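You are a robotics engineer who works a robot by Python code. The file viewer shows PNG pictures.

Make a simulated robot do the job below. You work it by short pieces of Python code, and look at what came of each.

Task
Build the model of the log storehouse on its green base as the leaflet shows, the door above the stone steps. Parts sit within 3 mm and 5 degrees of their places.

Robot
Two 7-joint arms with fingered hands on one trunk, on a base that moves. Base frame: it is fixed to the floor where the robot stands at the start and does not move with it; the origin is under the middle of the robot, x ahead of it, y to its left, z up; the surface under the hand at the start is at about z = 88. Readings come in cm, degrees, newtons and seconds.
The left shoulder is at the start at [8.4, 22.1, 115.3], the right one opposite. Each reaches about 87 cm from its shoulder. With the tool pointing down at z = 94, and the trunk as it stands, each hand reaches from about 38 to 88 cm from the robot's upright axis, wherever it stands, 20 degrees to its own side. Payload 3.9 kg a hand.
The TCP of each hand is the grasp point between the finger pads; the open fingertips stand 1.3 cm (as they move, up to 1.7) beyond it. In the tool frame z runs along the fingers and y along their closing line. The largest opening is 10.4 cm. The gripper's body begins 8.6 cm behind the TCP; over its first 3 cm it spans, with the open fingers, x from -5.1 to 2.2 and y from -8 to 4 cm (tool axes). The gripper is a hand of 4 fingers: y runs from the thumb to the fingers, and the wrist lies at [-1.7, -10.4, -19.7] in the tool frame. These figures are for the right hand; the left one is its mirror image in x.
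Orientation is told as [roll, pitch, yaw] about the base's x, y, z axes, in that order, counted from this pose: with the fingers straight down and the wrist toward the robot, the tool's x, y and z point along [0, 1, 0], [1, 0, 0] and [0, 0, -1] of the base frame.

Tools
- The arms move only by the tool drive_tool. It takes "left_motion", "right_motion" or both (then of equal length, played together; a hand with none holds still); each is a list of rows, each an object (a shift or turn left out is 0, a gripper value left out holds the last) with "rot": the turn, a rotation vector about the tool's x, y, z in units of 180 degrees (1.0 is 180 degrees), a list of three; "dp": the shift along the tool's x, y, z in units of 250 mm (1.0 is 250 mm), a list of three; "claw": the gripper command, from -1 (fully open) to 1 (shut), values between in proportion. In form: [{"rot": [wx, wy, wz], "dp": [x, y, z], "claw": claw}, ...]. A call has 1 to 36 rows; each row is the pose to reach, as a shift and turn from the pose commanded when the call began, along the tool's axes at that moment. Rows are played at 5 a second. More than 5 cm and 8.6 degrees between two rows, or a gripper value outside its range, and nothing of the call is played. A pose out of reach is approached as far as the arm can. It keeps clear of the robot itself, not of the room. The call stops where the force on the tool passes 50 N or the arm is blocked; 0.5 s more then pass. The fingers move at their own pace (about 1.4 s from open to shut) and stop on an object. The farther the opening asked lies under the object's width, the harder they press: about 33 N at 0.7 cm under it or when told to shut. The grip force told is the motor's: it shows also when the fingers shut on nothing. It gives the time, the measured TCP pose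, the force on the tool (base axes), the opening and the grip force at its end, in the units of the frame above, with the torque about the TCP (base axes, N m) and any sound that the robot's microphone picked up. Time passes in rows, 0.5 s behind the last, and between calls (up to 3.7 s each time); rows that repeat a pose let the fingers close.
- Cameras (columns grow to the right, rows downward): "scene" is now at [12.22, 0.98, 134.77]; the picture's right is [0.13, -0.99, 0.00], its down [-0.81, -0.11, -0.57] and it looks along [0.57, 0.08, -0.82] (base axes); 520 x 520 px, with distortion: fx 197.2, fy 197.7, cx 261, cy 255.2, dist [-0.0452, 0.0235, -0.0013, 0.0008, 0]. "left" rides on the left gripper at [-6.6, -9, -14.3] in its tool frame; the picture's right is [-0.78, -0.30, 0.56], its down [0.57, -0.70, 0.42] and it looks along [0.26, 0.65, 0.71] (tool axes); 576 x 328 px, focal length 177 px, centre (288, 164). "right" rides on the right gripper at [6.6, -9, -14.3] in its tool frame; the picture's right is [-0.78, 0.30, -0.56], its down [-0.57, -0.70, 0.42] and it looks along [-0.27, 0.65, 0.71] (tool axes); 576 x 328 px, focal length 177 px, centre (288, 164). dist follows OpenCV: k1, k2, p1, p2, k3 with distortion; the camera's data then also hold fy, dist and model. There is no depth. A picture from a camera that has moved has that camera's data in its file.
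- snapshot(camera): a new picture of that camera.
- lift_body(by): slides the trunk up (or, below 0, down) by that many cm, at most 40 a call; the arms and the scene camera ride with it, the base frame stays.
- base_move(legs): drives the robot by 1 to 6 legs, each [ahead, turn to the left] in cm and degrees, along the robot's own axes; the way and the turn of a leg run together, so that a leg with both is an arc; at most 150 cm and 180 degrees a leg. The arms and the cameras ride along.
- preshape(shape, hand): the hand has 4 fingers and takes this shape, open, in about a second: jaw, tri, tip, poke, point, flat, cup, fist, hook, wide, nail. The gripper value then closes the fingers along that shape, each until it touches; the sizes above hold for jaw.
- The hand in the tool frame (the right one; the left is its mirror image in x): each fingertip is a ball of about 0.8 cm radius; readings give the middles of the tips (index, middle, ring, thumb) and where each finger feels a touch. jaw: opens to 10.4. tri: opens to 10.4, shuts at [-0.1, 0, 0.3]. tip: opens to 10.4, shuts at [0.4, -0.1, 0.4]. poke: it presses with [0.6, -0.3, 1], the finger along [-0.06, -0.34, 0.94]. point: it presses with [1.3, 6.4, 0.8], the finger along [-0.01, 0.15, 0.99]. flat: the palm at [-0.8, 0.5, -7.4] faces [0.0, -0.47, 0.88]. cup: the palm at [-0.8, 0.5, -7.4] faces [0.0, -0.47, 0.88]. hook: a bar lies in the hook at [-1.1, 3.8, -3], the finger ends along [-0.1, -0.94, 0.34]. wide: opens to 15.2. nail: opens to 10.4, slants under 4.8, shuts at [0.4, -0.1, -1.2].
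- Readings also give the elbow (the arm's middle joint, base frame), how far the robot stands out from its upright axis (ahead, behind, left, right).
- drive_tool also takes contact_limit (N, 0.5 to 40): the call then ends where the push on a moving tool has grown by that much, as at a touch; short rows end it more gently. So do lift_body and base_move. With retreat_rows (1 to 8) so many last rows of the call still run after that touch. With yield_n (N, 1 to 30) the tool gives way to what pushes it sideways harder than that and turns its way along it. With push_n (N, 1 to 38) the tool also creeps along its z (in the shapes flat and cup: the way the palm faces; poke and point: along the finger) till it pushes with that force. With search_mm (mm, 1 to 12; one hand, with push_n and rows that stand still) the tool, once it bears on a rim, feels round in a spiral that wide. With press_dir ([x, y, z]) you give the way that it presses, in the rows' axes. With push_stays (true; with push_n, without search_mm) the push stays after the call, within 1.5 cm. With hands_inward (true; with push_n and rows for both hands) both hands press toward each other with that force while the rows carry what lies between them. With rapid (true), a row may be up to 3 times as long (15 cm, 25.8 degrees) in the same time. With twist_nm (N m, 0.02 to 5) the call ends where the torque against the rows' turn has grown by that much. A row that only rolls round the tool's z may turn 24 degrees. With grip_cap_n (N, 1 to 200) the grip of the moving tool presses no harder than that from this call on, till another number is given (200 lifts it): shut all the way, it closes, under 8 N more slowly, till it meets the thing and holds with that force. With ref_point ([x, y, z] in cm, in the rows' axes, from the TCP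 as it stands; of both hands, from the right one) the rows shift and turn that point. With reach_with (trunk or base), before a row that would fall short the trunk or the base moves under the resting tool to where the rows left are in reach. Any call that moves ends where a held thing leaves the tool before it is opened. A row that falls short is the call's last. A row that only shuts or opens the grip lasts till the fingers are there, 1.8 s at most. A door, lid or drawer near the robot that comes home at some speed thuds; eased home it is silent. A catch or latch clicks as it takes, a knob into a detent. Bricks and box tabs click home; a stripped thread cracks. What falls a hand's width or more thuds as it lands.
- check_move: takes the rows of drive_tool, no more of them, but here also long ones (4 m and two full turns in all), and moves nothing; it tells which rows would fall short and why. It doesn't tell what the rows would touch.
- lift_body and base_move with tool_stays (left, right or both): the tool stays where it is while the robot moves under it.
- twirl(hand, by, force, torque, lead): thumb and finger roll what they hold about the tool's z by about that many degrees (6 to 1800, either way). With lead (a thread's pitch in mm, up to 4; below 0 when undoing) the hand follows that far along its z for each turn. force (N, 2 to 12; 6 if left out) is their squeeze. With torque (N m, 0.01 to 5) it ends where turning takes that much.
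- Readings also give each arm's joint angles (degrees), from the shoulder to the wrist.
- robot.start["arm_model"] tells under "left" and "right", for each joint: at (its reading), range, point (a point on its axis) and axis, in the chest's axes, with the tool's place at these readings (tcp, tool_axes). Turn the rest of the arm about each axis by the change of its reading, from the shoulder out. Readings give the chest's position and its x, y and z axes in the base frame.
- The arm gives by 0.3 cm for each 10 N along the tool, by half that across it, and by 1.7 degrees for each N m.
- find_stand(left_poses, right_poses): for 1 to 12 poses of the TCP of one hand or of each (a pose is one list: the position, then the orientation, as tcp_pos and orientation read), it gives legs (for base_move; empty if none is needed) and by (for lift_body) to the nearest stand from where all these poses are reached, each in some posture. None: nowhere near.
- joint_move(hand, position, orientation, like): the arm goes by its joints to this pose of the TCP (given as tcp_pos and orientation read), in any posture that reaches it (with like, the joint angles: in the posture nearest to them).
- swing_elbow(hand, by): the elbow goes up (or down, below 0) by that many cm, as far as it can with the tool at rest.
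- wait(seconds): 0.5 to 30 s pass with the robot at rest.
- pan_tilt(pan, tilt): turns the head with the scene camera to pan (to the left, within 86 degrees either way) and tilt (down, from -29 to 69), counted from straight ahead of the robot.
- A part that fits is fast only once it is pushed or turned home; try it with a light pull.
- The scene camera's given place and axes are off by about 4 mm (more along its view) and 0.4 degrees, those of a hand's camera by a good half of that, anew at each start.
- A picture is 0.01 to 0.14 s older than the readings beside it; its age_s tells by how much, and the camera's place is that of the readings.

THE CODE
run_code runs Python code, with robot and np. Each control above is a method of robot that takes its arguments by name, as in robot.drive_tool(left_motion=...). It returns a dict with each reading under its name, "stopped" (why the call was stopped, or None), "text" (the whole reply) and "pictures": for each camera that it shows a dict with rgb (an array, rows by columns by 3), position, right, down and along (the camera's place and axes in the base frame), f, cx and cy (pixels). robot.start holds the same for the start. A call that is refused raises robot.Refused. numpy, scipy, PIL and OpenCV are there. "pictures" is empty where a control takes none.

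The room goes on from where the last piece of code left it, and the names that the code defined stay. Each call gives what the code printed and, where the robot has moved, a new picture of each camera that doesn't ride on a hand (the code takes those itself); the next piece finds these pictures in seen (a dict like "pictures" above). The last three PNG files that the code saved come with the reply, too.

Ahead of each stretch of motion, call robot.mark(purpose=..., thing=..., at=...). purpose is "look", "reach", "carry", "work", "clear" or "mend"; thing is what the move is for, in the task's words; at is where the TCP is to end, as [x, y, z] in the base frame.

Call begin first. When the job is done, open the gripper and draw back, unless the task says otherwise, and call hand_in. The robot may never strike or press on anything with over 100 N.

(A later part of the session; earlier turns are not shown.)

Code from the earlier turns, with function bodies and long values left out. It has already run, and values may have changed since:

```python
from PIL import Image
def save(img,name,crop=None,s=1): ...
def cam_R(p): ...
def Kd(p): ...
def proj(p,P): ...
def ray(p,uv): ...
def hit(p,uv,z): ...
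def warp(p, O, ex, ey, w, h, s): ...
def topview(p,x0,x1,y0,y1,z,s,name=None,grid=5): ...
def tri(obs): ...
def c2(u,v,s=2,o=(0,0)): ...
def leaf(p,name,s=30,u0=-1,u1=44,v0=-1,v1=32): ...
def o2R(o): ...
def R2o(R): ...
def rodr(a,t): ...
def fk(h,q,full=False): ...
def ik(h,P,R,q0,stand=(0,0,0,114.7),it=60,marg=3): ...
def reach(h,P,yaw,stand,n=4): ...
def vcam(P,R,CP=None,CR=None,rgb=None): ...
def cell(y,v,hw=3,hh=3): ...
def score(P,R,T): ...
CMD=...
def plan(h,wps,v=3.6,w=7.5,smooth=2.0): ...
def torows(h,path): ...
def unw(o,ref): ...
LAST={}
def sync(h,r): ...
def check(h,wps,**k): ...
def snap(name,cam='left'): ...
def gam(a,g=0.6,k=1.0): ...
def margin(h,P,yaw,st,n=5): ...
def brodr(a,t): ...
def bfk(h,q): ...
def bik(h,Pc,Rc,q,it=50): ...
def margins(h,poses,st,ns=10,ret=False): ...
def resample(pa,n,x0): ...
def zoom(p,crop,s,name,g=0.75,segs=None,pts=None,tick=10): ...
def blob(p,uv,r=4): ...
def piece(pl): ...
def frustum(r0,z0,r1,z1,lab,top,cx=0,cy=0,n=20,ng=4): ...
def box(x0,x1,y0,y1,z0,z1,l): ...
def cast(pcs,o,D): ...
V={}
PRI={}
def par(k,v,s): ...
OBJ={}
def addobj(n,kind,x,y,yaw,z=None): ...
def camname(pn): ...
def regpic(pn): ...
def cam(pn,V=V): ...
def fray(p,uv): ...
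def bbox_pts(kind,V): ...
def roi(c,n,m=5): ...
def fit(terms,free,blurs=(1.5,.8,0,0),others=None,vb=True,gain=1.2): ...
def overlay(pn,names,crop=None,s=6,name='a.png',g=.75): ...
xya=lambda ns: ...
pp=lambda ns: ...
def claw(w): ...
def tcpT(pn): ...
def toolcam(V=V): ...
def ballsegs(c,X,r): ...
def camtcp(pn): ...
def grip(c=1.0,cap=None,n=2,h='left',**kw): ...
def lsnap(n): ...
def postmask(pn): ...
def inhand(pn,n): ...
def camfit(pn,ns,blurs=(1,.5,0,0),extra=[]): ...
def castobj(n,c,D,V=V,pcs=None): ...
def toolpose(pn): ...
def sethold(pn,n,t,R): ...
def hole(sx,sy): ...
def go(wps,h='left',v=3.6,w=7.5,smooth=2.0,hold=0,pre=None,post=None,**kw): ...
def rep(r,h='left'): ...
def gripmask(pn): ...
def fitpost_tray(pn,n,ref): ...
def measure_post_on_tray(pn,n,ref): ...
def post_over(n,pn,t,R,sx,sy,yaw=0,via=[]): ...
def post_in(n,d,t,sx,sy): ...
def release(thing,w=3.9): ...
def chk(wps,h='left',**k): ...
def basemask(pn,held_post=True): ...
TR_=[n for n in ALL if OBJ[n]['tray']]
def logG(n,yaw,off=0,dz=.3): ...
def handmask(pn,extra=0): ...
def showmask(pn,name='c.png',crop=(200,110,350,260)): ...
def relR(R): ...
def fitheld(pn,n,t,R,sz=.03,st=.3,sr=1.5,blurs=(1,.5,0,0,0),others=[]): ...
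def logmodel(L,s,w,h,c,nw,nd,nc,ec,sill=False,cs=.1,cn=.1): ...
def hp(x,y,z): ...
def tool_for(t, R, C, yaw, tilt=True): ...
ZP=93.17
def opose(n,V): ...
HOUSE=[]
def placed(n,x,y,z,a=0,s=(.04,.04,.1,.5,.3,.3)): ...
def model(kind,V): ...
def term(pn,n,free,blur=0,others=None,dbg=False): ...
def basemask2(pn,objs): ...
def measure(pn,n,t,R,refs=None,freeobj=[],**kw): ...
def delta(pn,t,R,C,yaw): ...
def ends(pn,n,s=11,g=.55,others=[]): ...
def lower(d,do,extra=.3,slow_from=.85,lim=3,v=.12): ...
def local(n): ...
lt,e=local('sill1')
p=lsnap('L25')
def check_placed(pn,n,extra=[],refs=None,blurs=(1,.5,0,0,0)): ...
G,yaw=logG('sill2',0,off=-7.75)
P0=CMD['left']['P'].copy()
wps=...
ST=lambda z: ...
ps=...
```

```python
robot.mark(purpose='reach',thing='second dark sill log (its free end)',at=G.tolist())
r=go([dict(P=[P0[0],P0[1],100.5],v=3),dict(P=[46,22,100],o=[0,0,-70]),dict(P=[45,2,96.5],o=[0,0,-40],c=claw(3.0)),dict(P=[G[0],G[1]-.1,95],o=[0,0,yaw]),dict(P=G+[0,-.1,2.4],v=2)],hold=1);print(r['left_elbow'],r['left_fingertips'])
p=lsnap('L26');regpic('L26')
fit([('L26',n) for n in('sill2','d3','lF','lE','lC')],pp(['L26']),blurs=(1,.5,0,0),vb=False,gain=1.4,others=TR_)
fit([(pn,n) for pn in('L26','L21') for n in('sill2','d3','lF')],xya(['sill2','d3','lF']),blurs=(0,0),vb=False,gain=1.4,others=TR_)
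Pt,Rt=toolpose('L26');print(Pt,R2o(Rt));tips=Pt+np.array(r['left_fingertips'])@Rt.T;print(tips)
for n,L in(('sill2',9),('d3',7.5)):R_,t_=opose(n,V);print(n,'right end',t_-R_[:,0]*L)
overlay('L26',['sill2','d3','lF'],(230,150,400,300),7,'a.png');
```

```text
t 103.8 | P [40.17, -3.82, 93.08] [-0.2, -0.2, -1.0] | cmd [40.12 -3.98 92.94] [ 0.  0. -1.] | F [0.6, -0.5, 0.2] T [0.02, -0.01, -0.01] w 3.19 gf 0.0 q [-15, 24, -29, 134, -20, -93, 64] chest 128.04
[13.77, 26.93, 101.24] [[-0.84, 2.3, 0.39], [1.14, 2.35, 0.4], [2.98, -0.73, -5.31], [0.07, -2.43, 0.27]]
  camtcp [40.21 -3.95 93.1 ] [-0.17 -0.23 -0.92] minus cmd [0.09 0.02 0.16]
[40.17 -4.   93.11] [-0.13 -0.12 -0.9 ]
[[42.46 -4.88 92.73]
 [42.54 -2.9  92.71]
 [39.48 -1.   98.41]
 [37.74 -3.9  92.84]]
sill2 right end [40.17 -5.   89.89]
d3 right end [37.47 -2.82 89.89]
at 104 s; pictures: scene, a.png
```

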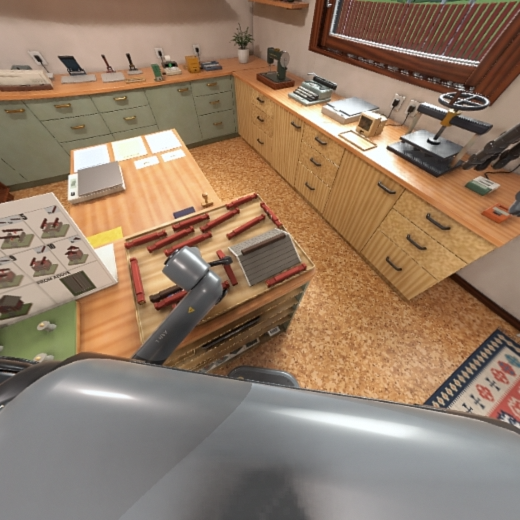

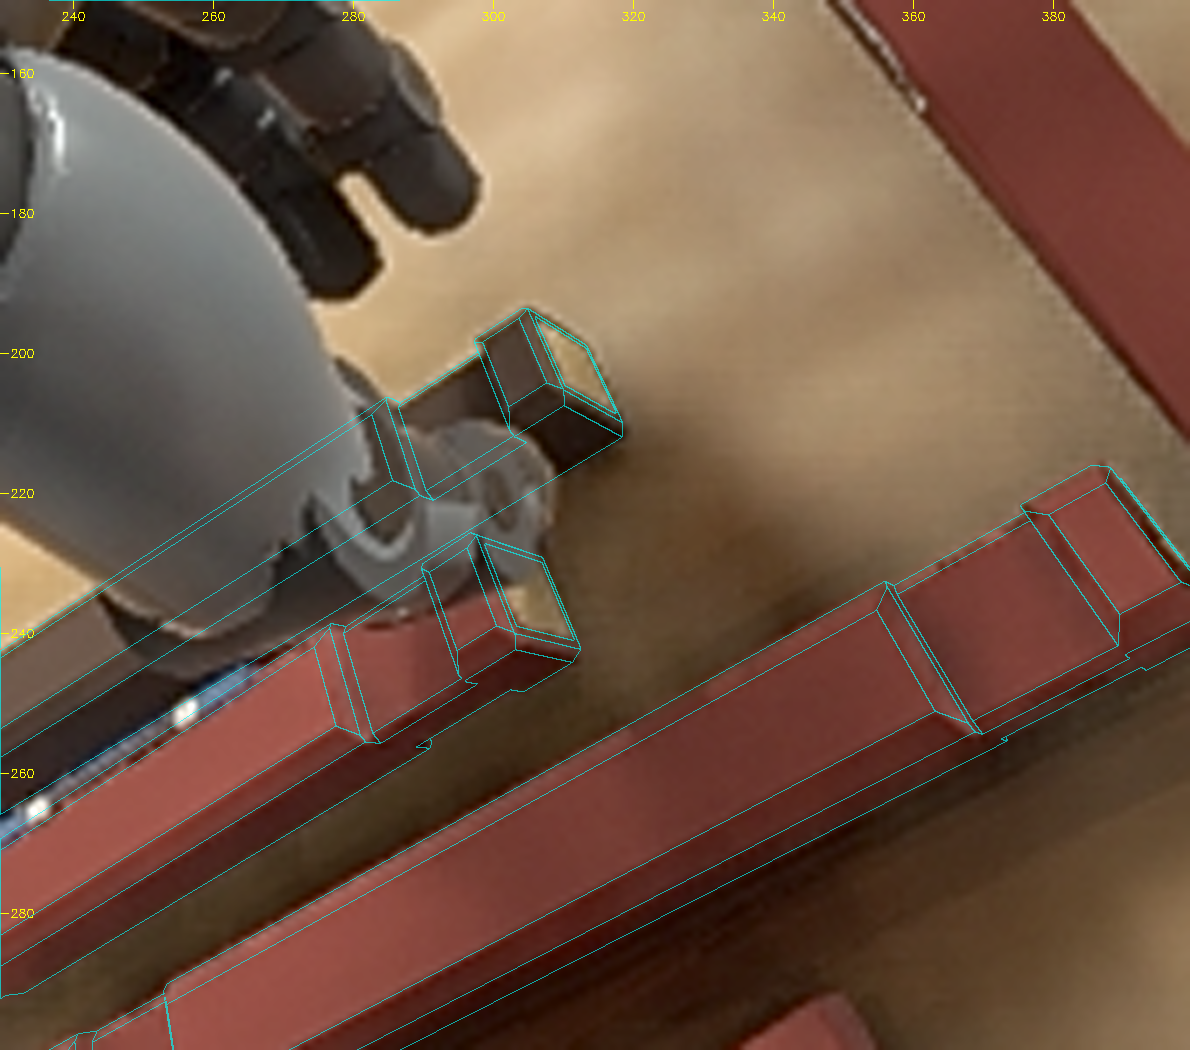

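```python
Pg=CMD['left']['P']+[0,.12,-2.45]
r=go([dict(P=Pg+[0,0,1.9],v=.5),dict(P=Pg,v=.35)],smooth=1,contact_limit=2.5)
if not r['stopped']:
    r=grip(1,10)
    p=lsnap('L27');overlay('L27',['sill2','d3','lF'],(230,150,400,300),7,'a.png')
```

```text
t 105.7 | P [40.14, -3.7, 90.69] [-0.1, -0.2, -1.0] | cmd [40.12 -3.86 90.49] [ 0.  0. -1.] | F [0.3, 0.6, -0.3] T [-0.04, 0.0, 0.0] w 3.19 gf 0.0 q [-17, 25, -29, 131, -21, -89, 65] chest 128.04
t 107.2 | P [39.94, -3.66, 90.57] [-0.2, -0.2, -1.1] | cmd [40.12 -3.86 90.49] [ 0.  0. -1.] | F [-0.12, -0.17, 0.17] T [-0.03, -0.02, 0.0] w 1.49 gf 9.9 q [-17, 25, -29, 131, -21, -89, 66] chest 128.04
    left_touch [[-0.81, 0.84, 0.41], [1.13, 0.81, 0.43], None, [0.07, -1.09, 0.28]]
  tips [[-0.87, 1.34, 0.33], [1.08, 1.29, 0.22]] [-0.07, -1.63, 0.17]
  camtcp [40.12 -3.77 90.67] [-0.21 -0.12 -0.97] minus cmd [-0.    0.09  0.18]
at 107 s; pictures: scene, a.png
```

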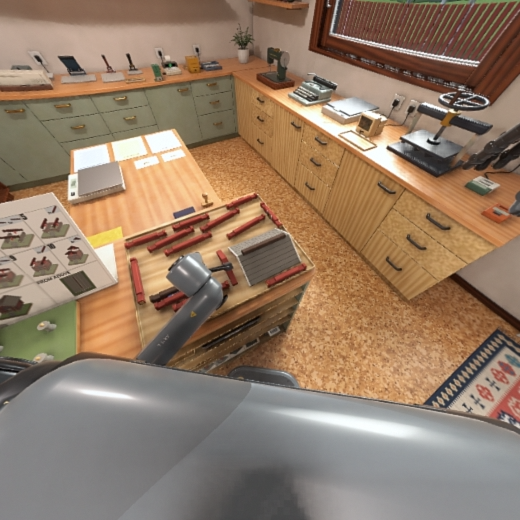

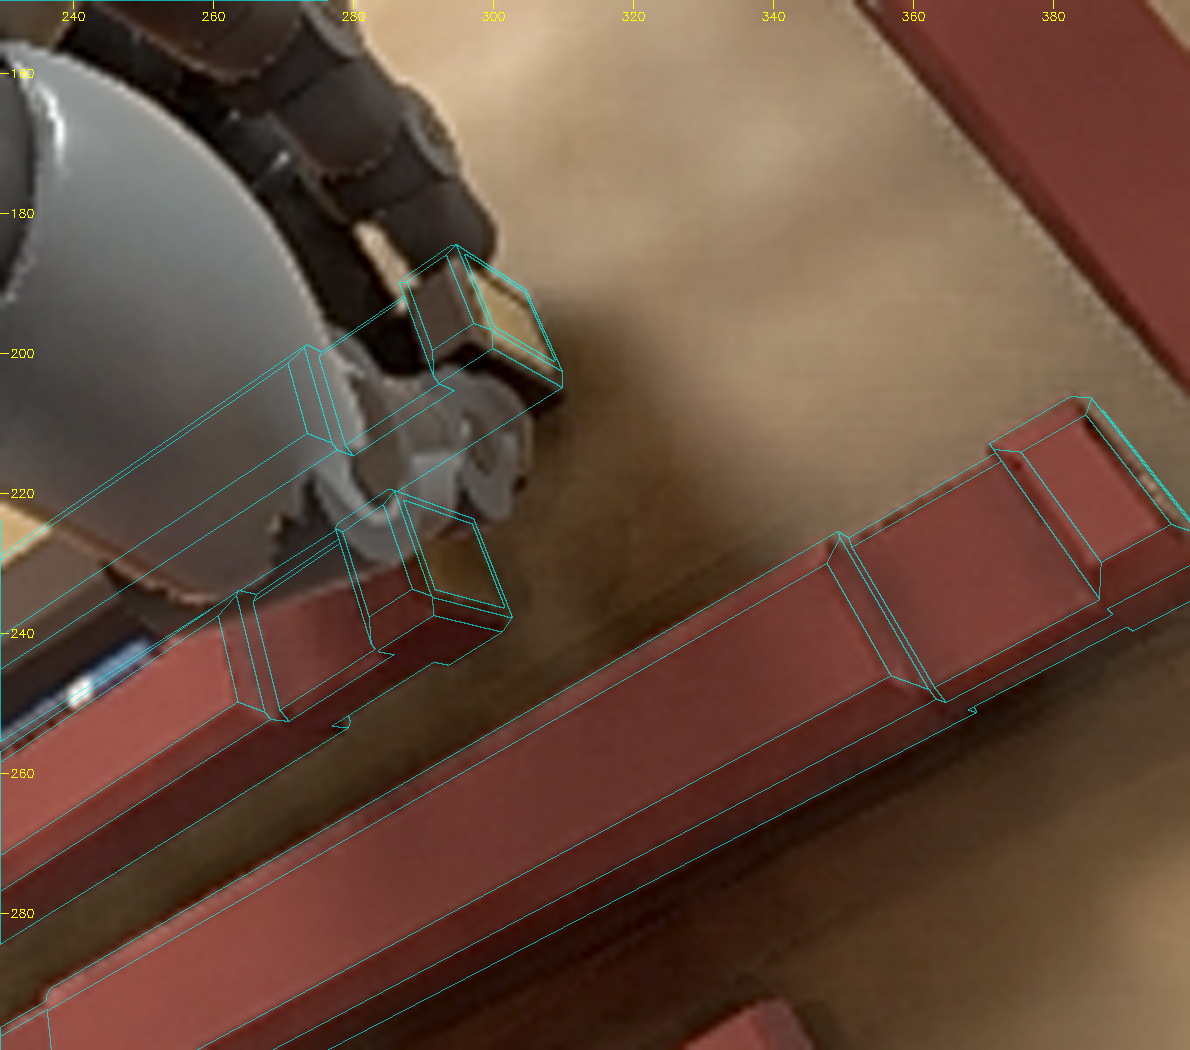

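```python
Pn=CMD['left']['P']+[3.3,0,.05]
robot.mark(purpose='work',thing='second dark sill log (slide it clear of its neighbour)',at=Pn.tolist())
r=go([dict(P=Pn,o=[0,0,-3],v=.9)],hold=1,post=[claw(3.4)])
p=lsnap('L28');regpic('L28');V['sill2.x']+=3.3+.27;V['sill2.a']-=2
for k in xya(['sill2']):PRI[k]=(V[k],3)
overlay('L28',['sill2','d3','lF'],(120,150,400,328),4,'b.png');
```

```text
t 110.0 | P [43.41, -3.72, 90.66] [-0.1, 0.0, -3.1] | cmd [43.42 -3.86 90.54] [ 0.  0. -3.] | F [0.12, 0.0, 0.27] T [-0.01, -0.01, 0.0] w 3.35 gf 0.0 q [-13, 26, -25, 128, -15, -87, 62] chest 128.04
  camtcp [43.38 -3.84 90.62] [-0.14 -0.05 -3.1 ] minus cmd [-0.04  0.02  0.08]
at 110 s; pictures: scene, b.png
```

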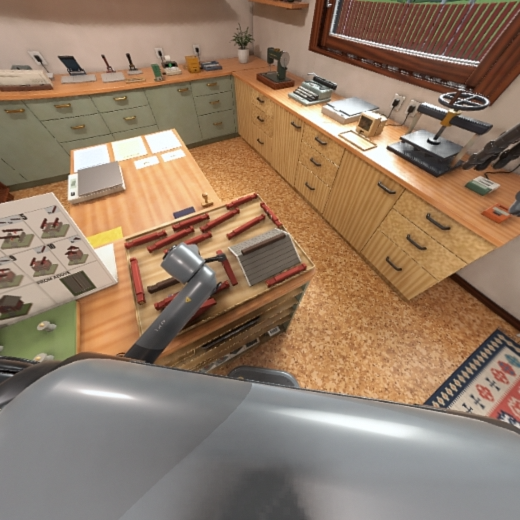

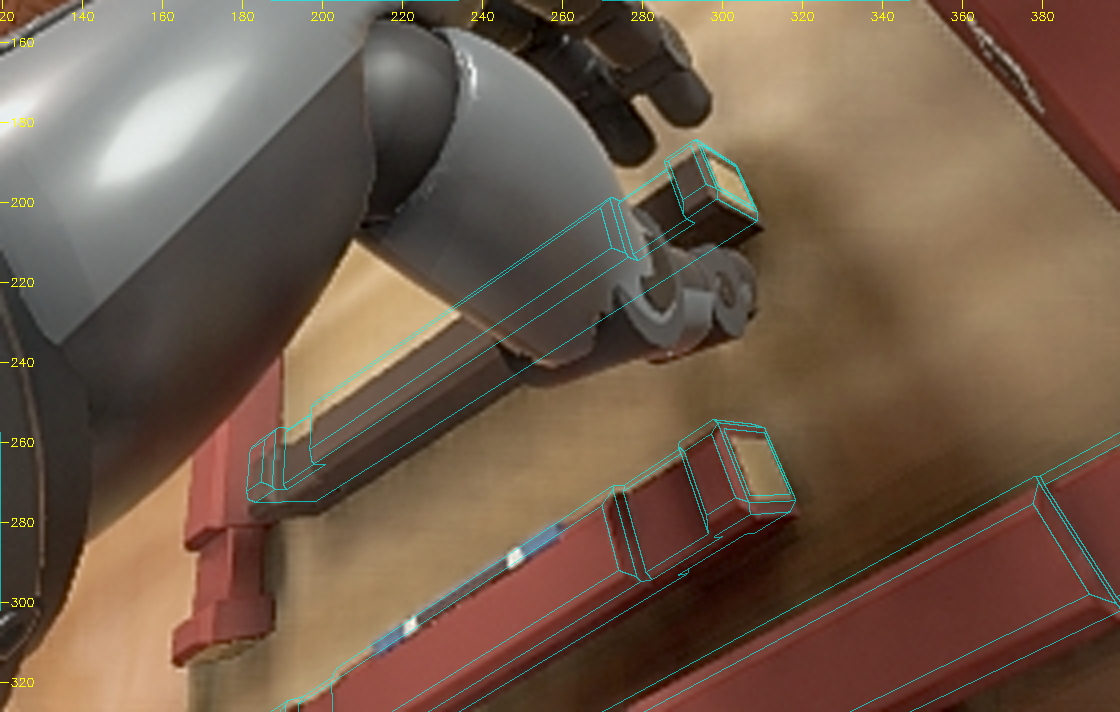

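```python
camfit('L28',['d3','lF','lA','lE'],blurs=(1,.5,0));V['sill2.a']+=1.3;V['sill2.x']-=.2
fit([('L28','sill2')],xya(['sill2']),blurs=(1.5,1,.5,0,0),vb=False,gain=1.4,others=TR_);print(opose('sill2',V)[1],V['sill2.a'])
G,yaw=logG('sill2',0);Pt,Rt=toolpose('L28');G=G+(CMD['left']['P']-Pt)*[1,1,1];print(G,yaw)
overlay('L28',['sill2'],name='b.png')
def grab_measure(pn,n,ref,cap=12,sr=.4):
    p=lsnap(pn);regpic(pn)
    fit([(pn,m) for m in ref],pp([pn]),blurs=(1,.5,0),vb=False,gain=1.4,others=TR_)
    t,R,Pt,Rt=inhand(pn,n);tips=np.array(p['read']['left_fingertips']);t[1]=((tips[0,1]+tips[1,1])/2+tips[3,1])/2+.03
    t,R=fitheld(pn,n,t,R,sz=.01,st=.1,sr=sr,blurs=(1.5,1,.5,0,0,0),others=[m for m in TR_ if m!=n]);TR_.remove(n);OBJ[n]['off']=True
    overlay(pn,[n],name='a.png');return t,R
s=chk([dict(P=G,o=[0,0,yaw],v=2)]);print(s)
if s=='OK' and abs(yaw+1.7)<1.5:
    robot.mark(purpose='reach',thing='second dark sill log (its middle)',at=G.tolist())
    r=go([dict(P=G,o=[0,0,yaw],v=2)],hold=1,post=[1,1],grip_cap_n=12)
    t,R=grab_measure('L29','sill2',['d3','lF','lC','lE','lA'])
```

```text
[43.59  4.02 89.89] 87.80366673158966
[43.52  3.9  90.4 ] -2.196333268410342
OK
t 113.5 | P [43.57, 4.08, 90.57] [0.1, -0.1, -2.1] | cmd [43.52  3.9  90.4 ] [ 0.   0.  -2.2] | F [0.25, -0.2, 0.19] T [0.03, -0.01, 0.0] w 1.53 gf 11.5 q [-26, 31, -15, 134, -10, -79, 59] chest 128.05
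    left_touch [[-0.76, 0.84, 0.31], [1.05, 0.83, 0.24], None, [0.0, -0.9, 0.23]]
  camtcp [43.63  3.97 90.52] [-0.04 -0.09 -2.07] minus cmd [0.11 0.06 0.12]
L29 in hand [ 0.1  -0.09  0.68] yaw/tilt/roll [-1.75  0.06  0.51] tool [43.59  3.93 90.57] [ 0.07  0.07 -2.03]
at 113 s; pictures: scene, b.png, a.png
```

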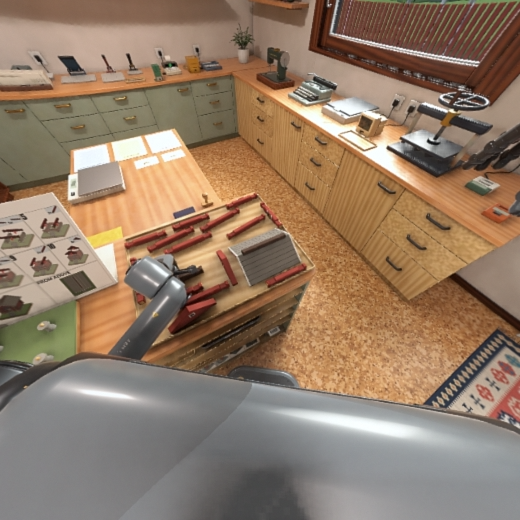

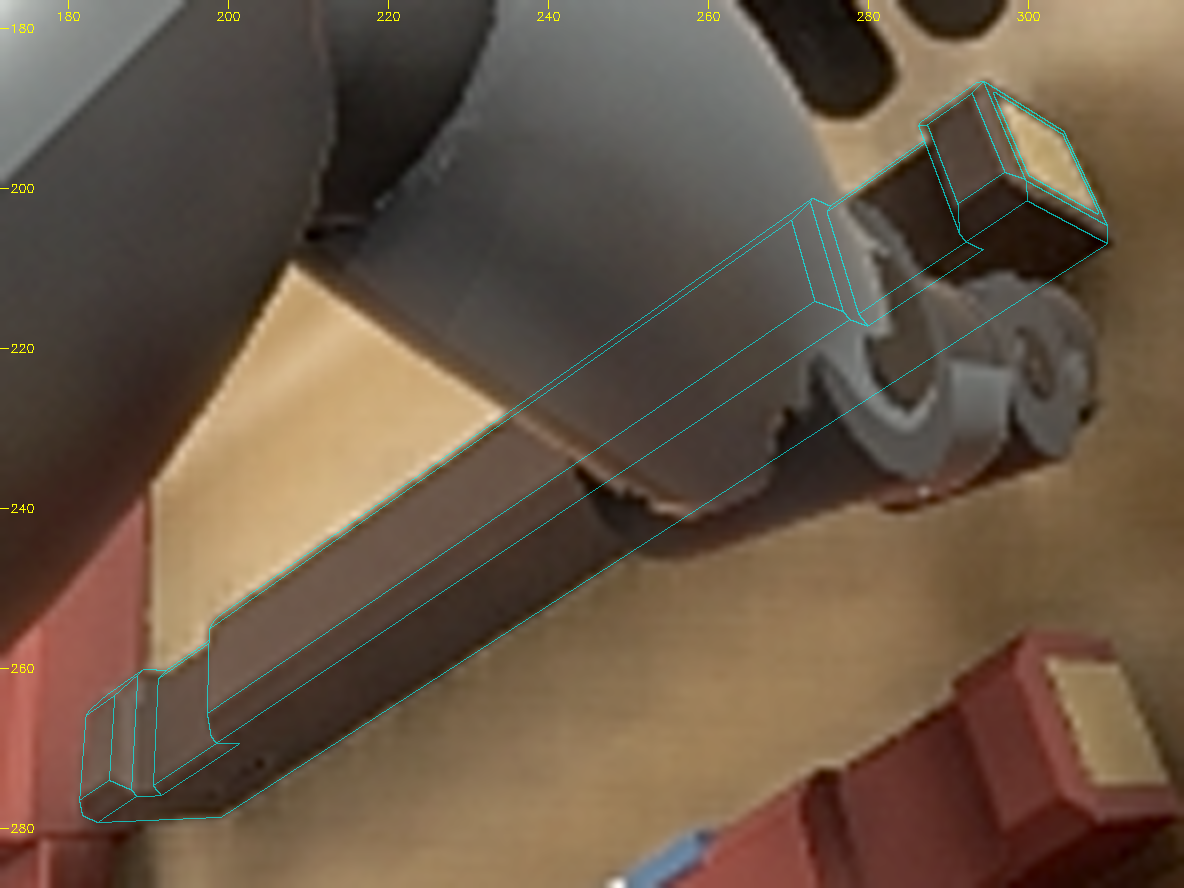

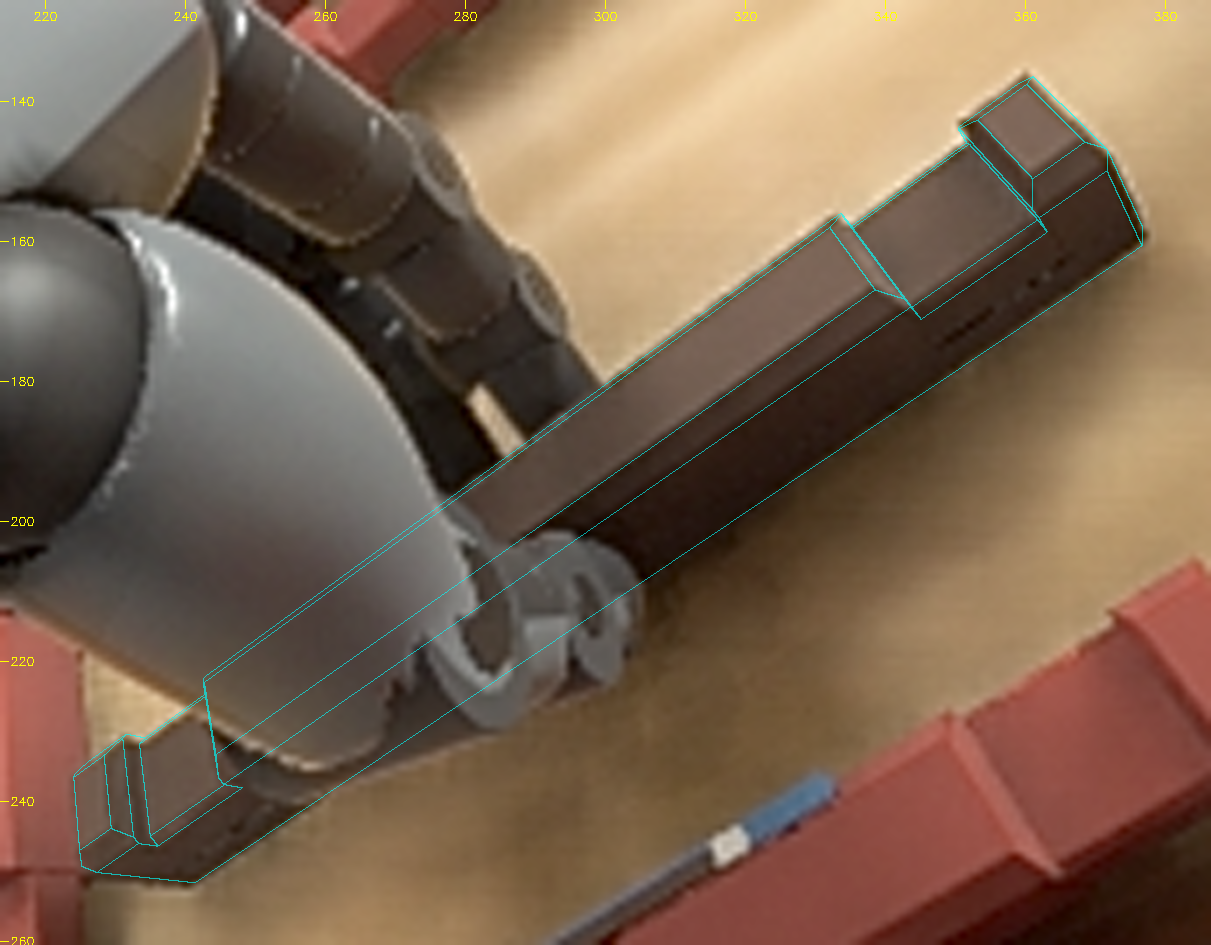

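```python
def carry(n,pn,t,R,C,yaw,via,thing,zc,hover=1.8,lift=None,v=3.6,**kw):
    P,o=tool_for(t,R,C,yaw);P0=CMD['left']['P'].copy()
    wps=[dict(P=[P0[0],P0[1],lift or zc],v=3)]+via+[dict(P=[P[0],P[1],zc],o=o),dict(P=P+[0,0,hover],v=2)]
    s=chk(wps+[dict(P=P)]);print(s)
    if s!='OK':return None
    robot.mark(purpose='carry',thing=thing,at=P.tolist())
    r=go(wps,hold=1,v=v);print('elbow',r['left_elbow'],'tips',r['left_fingertips'])
    lsnap(pn);t1,R1=measure(pn,n,t,R,**dict(dict(sz=.01,st=.2,sr=.3),**kw));d,do=delta(pn,t1,R1,C,yaw)
    overlay(pn,['base']+HOUSE+[n],(190,100,450,300),5,'a.png');return t1,R1,d,do
C=hp(0,-5.5,ZP+V['h']/2)
o_=carry('sill2','L30',t,R,C,-90,[dict(P=[45,14,97],o=[0,0,-45]),dict(P=[42,28,99],o=[0,0,-80])],'dark sill log onto the two right posts',99,lift=95)
```

```text
OK
t 117.8 | P [40.09, 39.26, 96.82] [0.0, 0.1, -91.5] | cmd [40.06 39.06 96.82] [  0.1   0.  -91.9] | F [0.3, 1.1, 0.1] T [-0.01, 0.0, 0.05] w 1.53 gf 12.2 q [-46, 41, 57, 105, 100, -101, -86] chest 127.99
    left_touch [[-0.76, 0.85, 0.27], [1.03, 0.75, 0.31], None, [0.0, -0.97, 0.32]]
elbow [7.78, 40.74, 114.6] tips [[-0.79, 1.42, 0.27], [1.13, 1.26, 0.41], [3.06, -0.56, -6.38], [0.02, -1.57, 0.17]]
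  camtcp [40.04 38.97 96.76] [ -0.13   0.07 -91.56] minus cmd [-0.03 -0.09 -0.06]
camcorr [-0.08 -0.03 -0.03 -0.03 -0.04 -0.06]
L30 in hand [ 0.09 -0.08  0.68] yaw/tilt/roll [-2.5   0.52  0.75] tool [40.09 38.95 96.85] [ -0.14   0.06 -91.49]
delta [-0.03  0.12 -1.82] dori [ 0.66 -0.06 -1.19]
at 118 s; pictures: scene, a.png
```

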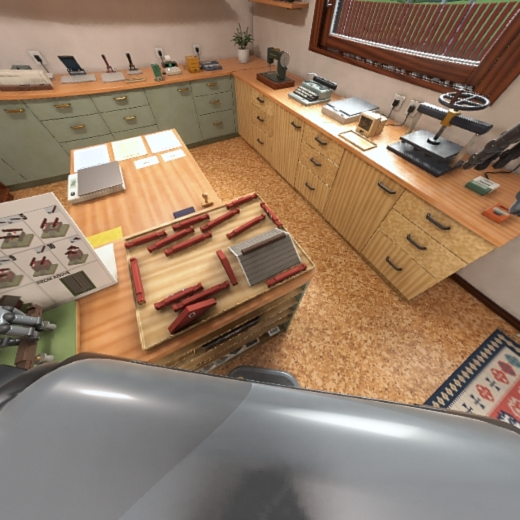

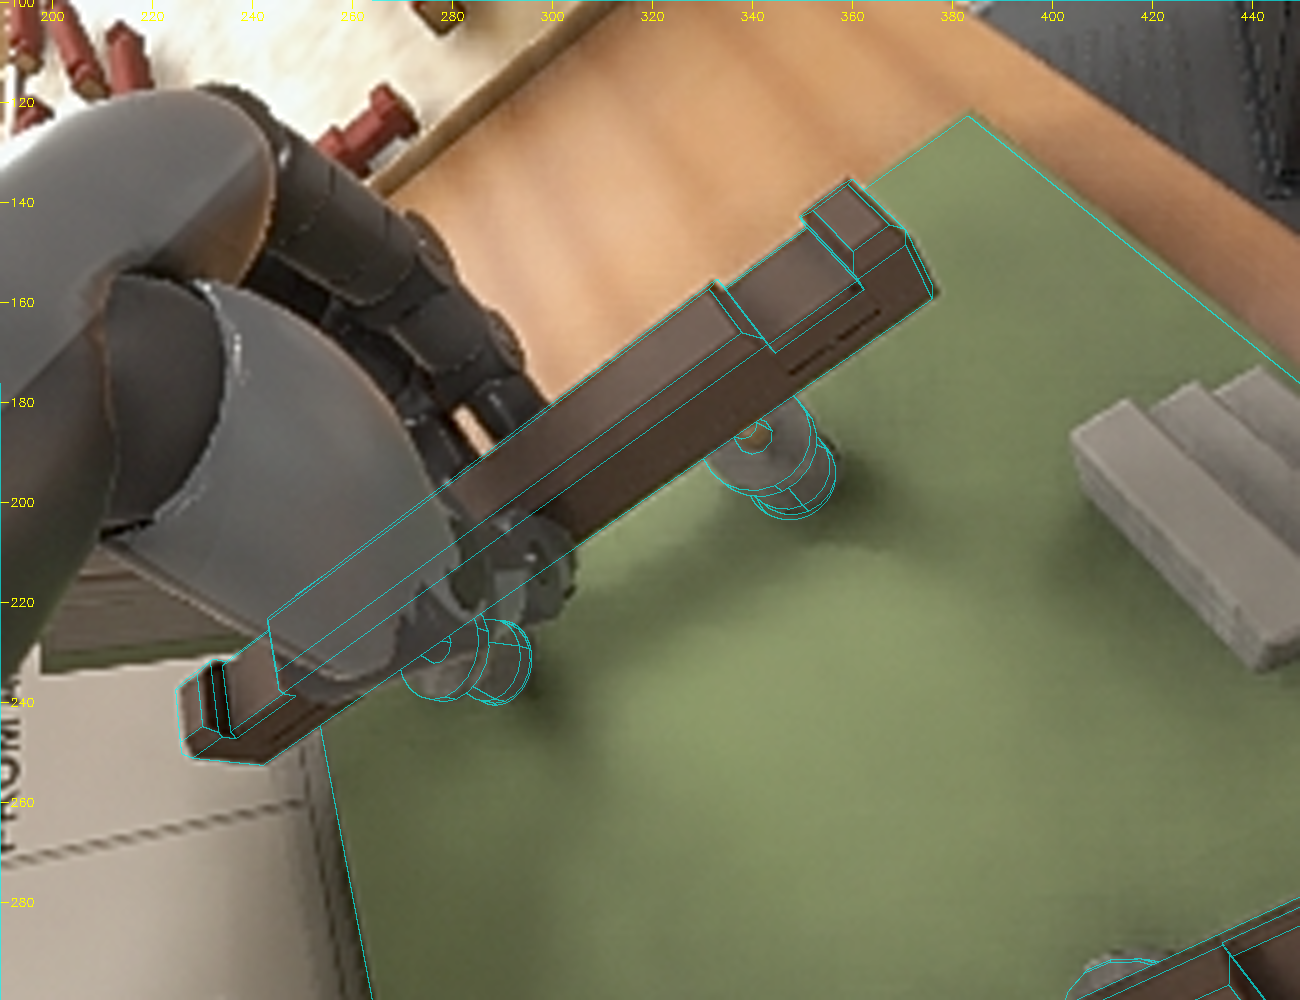

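```python
t1,R1,d,do=o_
def set_down(n,pn,o_,k=[.6,.6,1],**kw):
    t1,R1,d,do=o_;Ps=lower(d,do*k,**kw);print('tips',LAST['r']['left_fingertips'])
    lsnap(pn);t2,R2=measure(pn,n,t1,R1,sz=.03,st=.5,sr=.5);lt,e=local(n)
    overlay(pn,['base']+HOUSE+[n],(190,100,450,300),5,'a.png');return t2,R2,lt,e
t2,R2,lt,e=set_down('sill2','L31',o_)
```

```text
t 121.3 | P [39.96, 39.3, 95.05] [0.3, -0.1, -92.9] | cmd [40.04 39.18 95.05] [  0.5  -0.  -93.1] | F [-0.8, 0.2, 0.4] T [0.01, -0.03, 0.01] w 1.54 gf 12.1 q [-45, 41, 55, 104, 99, -100, -88] chest 127.99
   STOP: stopped in row 15 (left hand): the force on the tool changed by as much as was asked; the commanded pose now lies on the row's line, as far along as the tool got
    left_touch [[-0.73, 0.78, 0.3], [1.14, 0.75, 0.25], None, [-0.02, -0.98, 0.15]]
height above seat 0.05
tips [[-0.79, 1.42, 0.27], [1.14, 1.37, 0.26], [3.06, -0.56, -6.38], [0.02, -1.57, 0.17]]
  camtcp [39.98 39.02 95.01] [  0.31  -0.15 -92.78] minus cmd [-0.06 -0.16 -0.04]
camcorr [-0.11 -0.02  0.    0.02  0.1  -0.  ]
L31 in hand [ 0.11 -0.1   0.66] yaw/tilt/roll [-2.31  0.01  1.46] tool [40.02 38.98 95.06] [  0.23  -0.1  -92.83]
sill2 on base [-0.02 -5.58  3.89] rpy [ 1.36 -0.22 -0.34]
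at 121 s; pictures: scene, a.png
```

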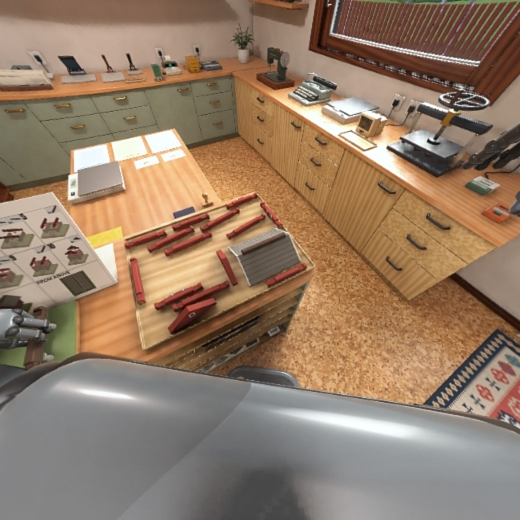

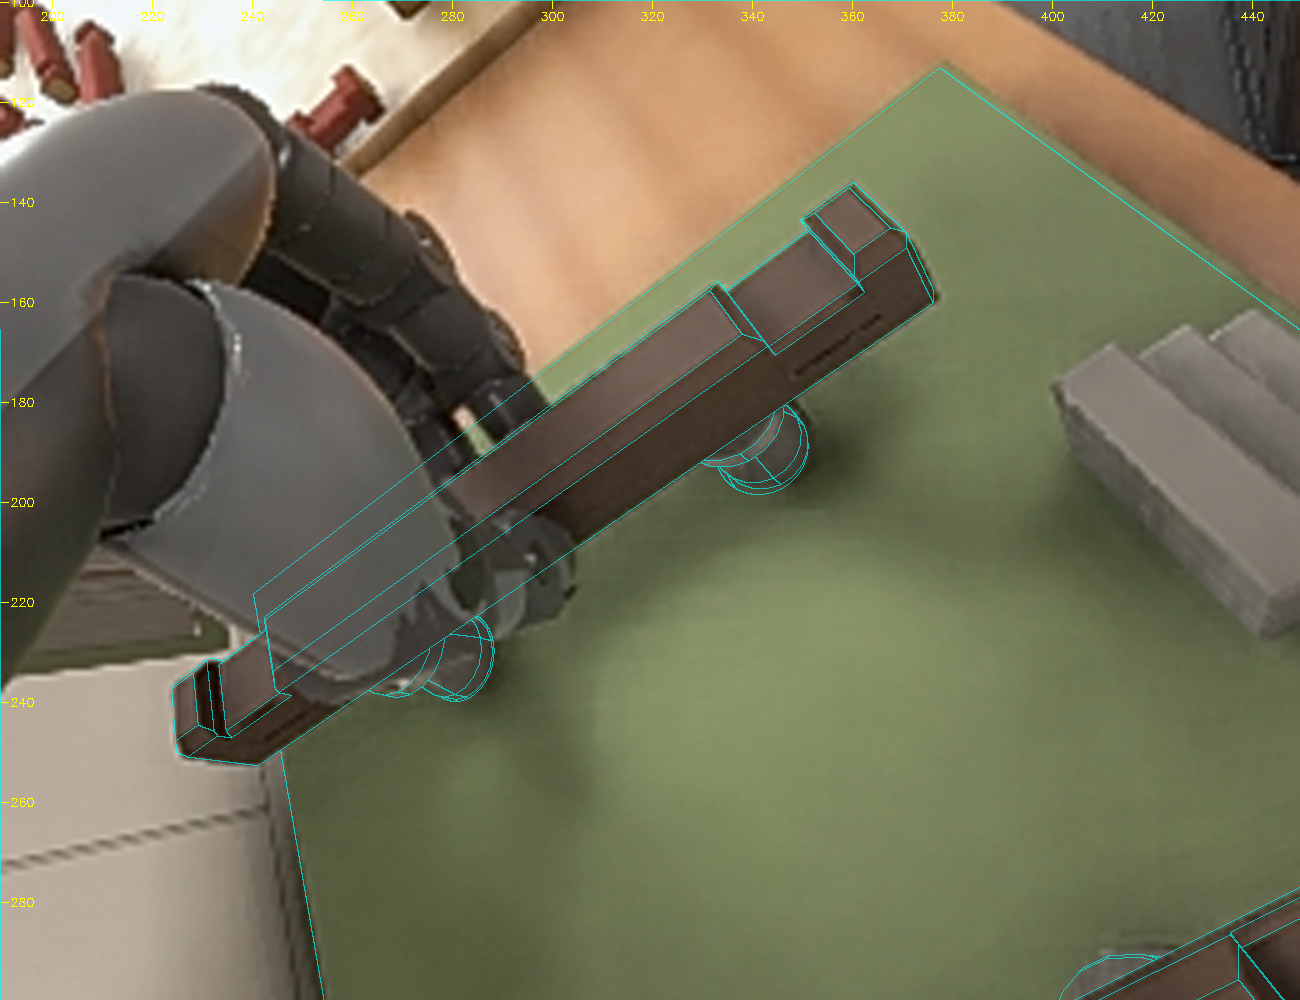

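```python
placed('sill2',lt[0],lt[1],3.84,e[2],s=(.1,.1,.03,.5,.2,1))
def linesegs(c,pts): 
    out=[]
    for a,b in zip(pts[:-1],pts[1:]):
        X=np.linspace(a,b,60);X=X[(X-c['position'])@c['along']>3];uv=proj(c,X);out+=[(uv[i],uv[i+1]) for i in range(0,len(uv)-1,2)]
    return out
# bright top of the rim, picked in several views
print('far-left corner',tri([(cam('L1'),(465,102)),(cam('L0'),(372.5,140.5)),(cam('L2'),(342,178.5))]))
ims=[]
for pn,cr in(('L17',(270,135,400,175)),('L11',(370,35,500,110)),('L1',(455,90,576,165)),('L21',(270,0,400,75))):
    c=cam(pn);sg=linesegs(c,np.array([[26.3,17.5,89.7],[69.8,17.5,89.7],[69.8,-39.3,89.7],[26.3,-39.3,89.7]]))
    ims.append(zoom(c,cr,5,None,segs=sg))
W=max(i.shape[1] for i in ims);Image.fromarray(np.vstack([np.pad(i,((0,4),(0,W-i.shape[1]),(0,0))) for i in ims])).save('a.png')
G,yaw=logG('d1',0,dz=.62);print(G,yaw)
P0=CMD['left']['P'].copy();wps=[dict(P=[P0[0],P0[1],100],v=3),dict(P=[48,18,100],o=[0,0,-55]),dict(P=[G[0],G[1],96],o=[0,0,yaw]),dict(P=G,v=2)]
print(chk(wps))
```

```text
far-left corner (array([69.99, 17.15, 89.43]), [0.33, 0.33, 0.14])
[ 68.16 -31.53  90.86] 3.2974374634949015
28 rows: row 27, 28 (row 27: the arm is stretched; short by 1.5 cm and 0.0 degrees; the last pose is in reach with the trunk moved by -5.0 cm; with reach_with the robot looks for a place from which the rows are in reach)
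at 121 s; pictures: scene, a.png
```

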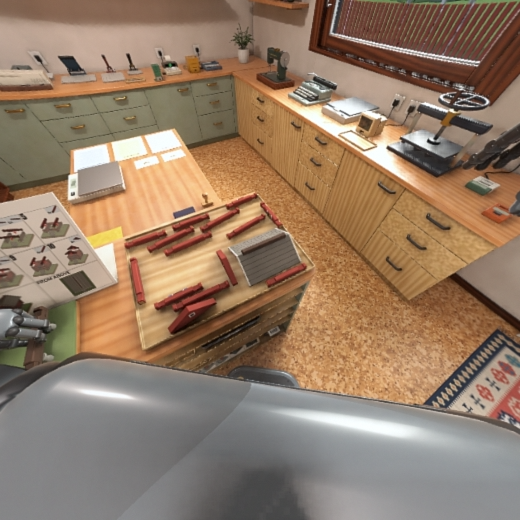

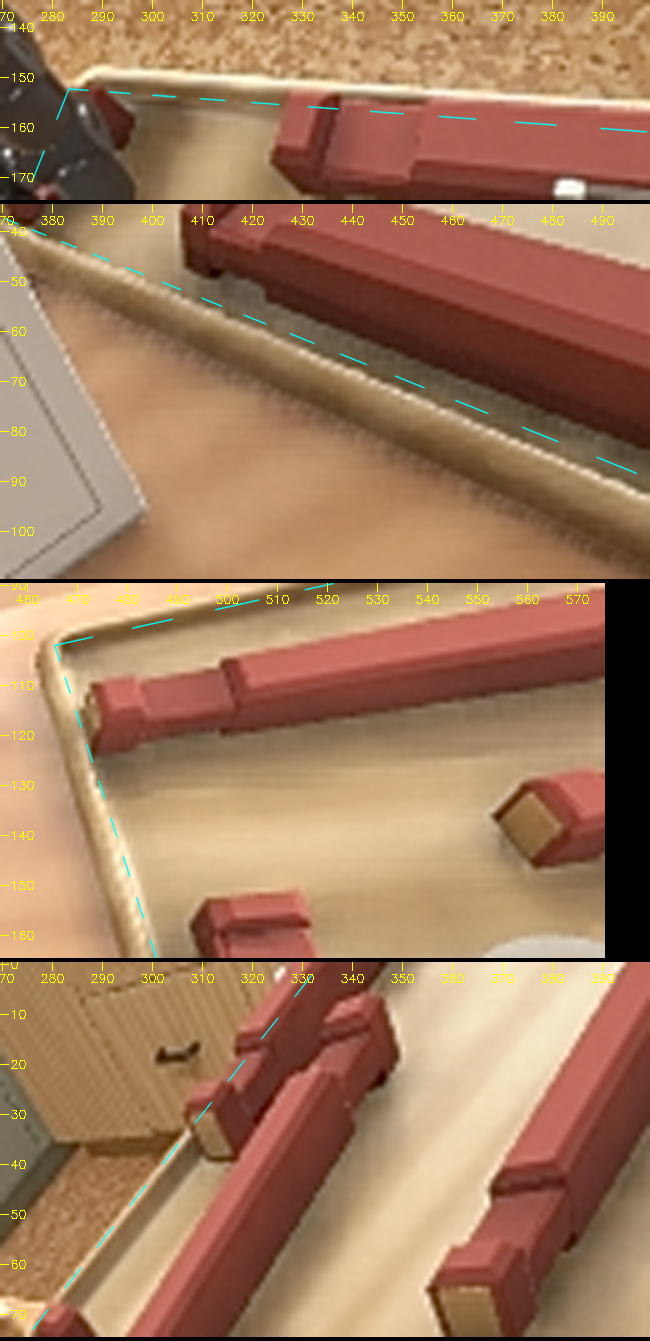

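```python
print(chk([dict(P=[P0[0],P0[1],101],v=3),dict(P=[33.2,44.65,101],o=[0,0,-182]),dict(P=[33.2,44.65,96.3])]))
print(chk([dict(P=[P0[0],P0[1],101],v=3),dict(P=[38,30,101],o=[0,0,-150]),dict(P=[33.2,44.65,101],o=[0,0,-182]),dict(P=[33.2,44.65,96.3])]))
for z in(123,128,133):
    m,q=margins('left',[[33.2,44.65,96.3,0,0,178],[33.2,44.65,101,0,0,178]],ST(z),30,True);print(z,m,q.round(0).tolist())
```

```text
18 rows: row 14, 15, 16 (row 14: joint 1, 6 at its end (1 is at the shoulder); short by 0.8 cm and 7.0 degrees; another posture of the arm reaches the last pose; with reach_with the robot looks for a place from which the rows are in reach)
18 rows: row 15, 16 (row 15: joint 1, 6 at its end (1 is at the shoulder); short by 2.3 cm and 5.0 degrees; another posture of the arm reaches the last pose; with reach_with the robot looks for a place from which the rows are in reach)
123 [26.38 27.31] [[71.0, 31.0, 121.0, 96.0, -112.0, -88.0, 99.0], [78.0, 34.0, 117.0, 99.0, -120.0, -88.0, 97.0]]
128 [24.93 26.4 ] [[62.0, 27.0, 122.0, 93.0, -103.0, -90.0, 101.0], [70.0, 31.0, 120.0, 96.0, -111.0, -89.0, 99.0]]
133 [23.92 24.8 ] [[55.0, 23.0, 123.0, 89.0, -95.0, -91.0, 105.0], [62.0, 27.0, 122.0, 93.0, -102.0, -90.0, 101.0]]
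at 121 s; pictures: scene
```

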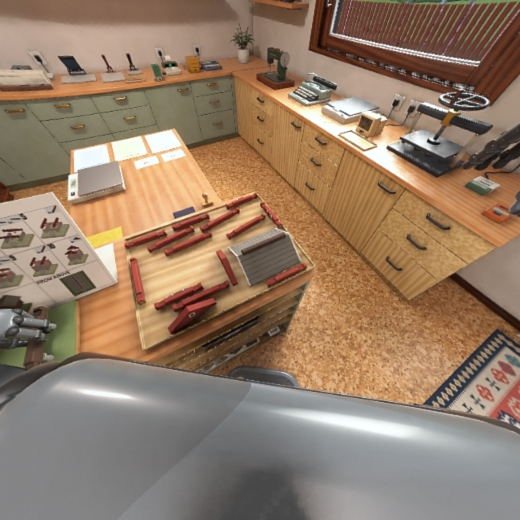

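```python
print(chk([dict(P=[P0[0],P0[1],96],v=3),dict(P=[33.2,44.65,95.5],o=[0,0,-183]),dict(P=[33.2,44.65,91.6])]))
release('dark sill log',3.4)
p=lsnap('L32');check_placed('L32','sill2',[],blurs=(.5,0,0))
wps=[dict(P=[P0[0],P0[1],100],v=3),dict(P=[48,18,100],o=[0,0,-55]),dict(P=[G[0]-.1,G[1]-.1,98],o=[0,0,yaw],c=claw(3.6))]
s=chk(wps);print(s)
if s=='OK':
    robot.mark(purpose='reach',thing='front log with the lower door piece',at=G.tolist())
    r=go(wps,v=4.2);print(r['left_elbow'])
    r=robot.lift_body(by=-5);CMD['left']['P']+=[0,0,-5];rep(r)
    p=lsnap('L33');regpic('L33');overlay('L33',TR_,(150,100,576,328),3,'a.png');zoom(p,(250,150,370,250),10,'b.png')
```

```text
OK
t 122.8 | P [40.0, 39.3, 95.02] [0.2, -0.1, -92.9] | cmd [40.04 39.18 95.05] [  0.5  -0.  -93.1] | F [-0.19, 0.13, 0.48] T [-0.02, 0.0, -0.01] w 3.44 gf 0.0 q [-45, 41, 55, 104, 99, -100, -88] chest 127.99
  camtcp [40.01 39.01 94.98] [  0.27  -0.15 -92.79] minus cmd [-0.02 -0.17 -0.08]
sill2 on base [-0.06 -5.52  3.86] rpy [ 0.68  0.09 -0.38]
OK
t 127.8 | P [68.06, -31.39, 98.13] [-0.2, -0.2, 3.2] | cmd [ 68.06 -31.63  98.  ] [0.  0.  3.3] | F [0.1, 0.1, 0.1] T [0.01, -0.01, 0.03] w 3.61 gf 0.0 q [69, 8, -35, 26, 11, -68, 70] chest 127.99
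[33.45, -5.0, 119.95]
t 129.0 | P [68.03, -31.44, 93.15] [-0.2, -0.2, 3.2] | cmd [ 68.06 -31.63  93.  ] [0.  0.  3.3] | F [0.1, -0.5, 0.0] T [0.03, -0.02, 0.03] w 3.61 gf 0.1 q [68, 9, -36, 26, 11, -68, 70] chest 123.0
  camtcp [ 68.3  -31.41  93.21] [-0.28 -0.2   3.16] minus cmd [0.23 0.21 0.21]
at 129 s; pictures: scene, a.png, b.png
```

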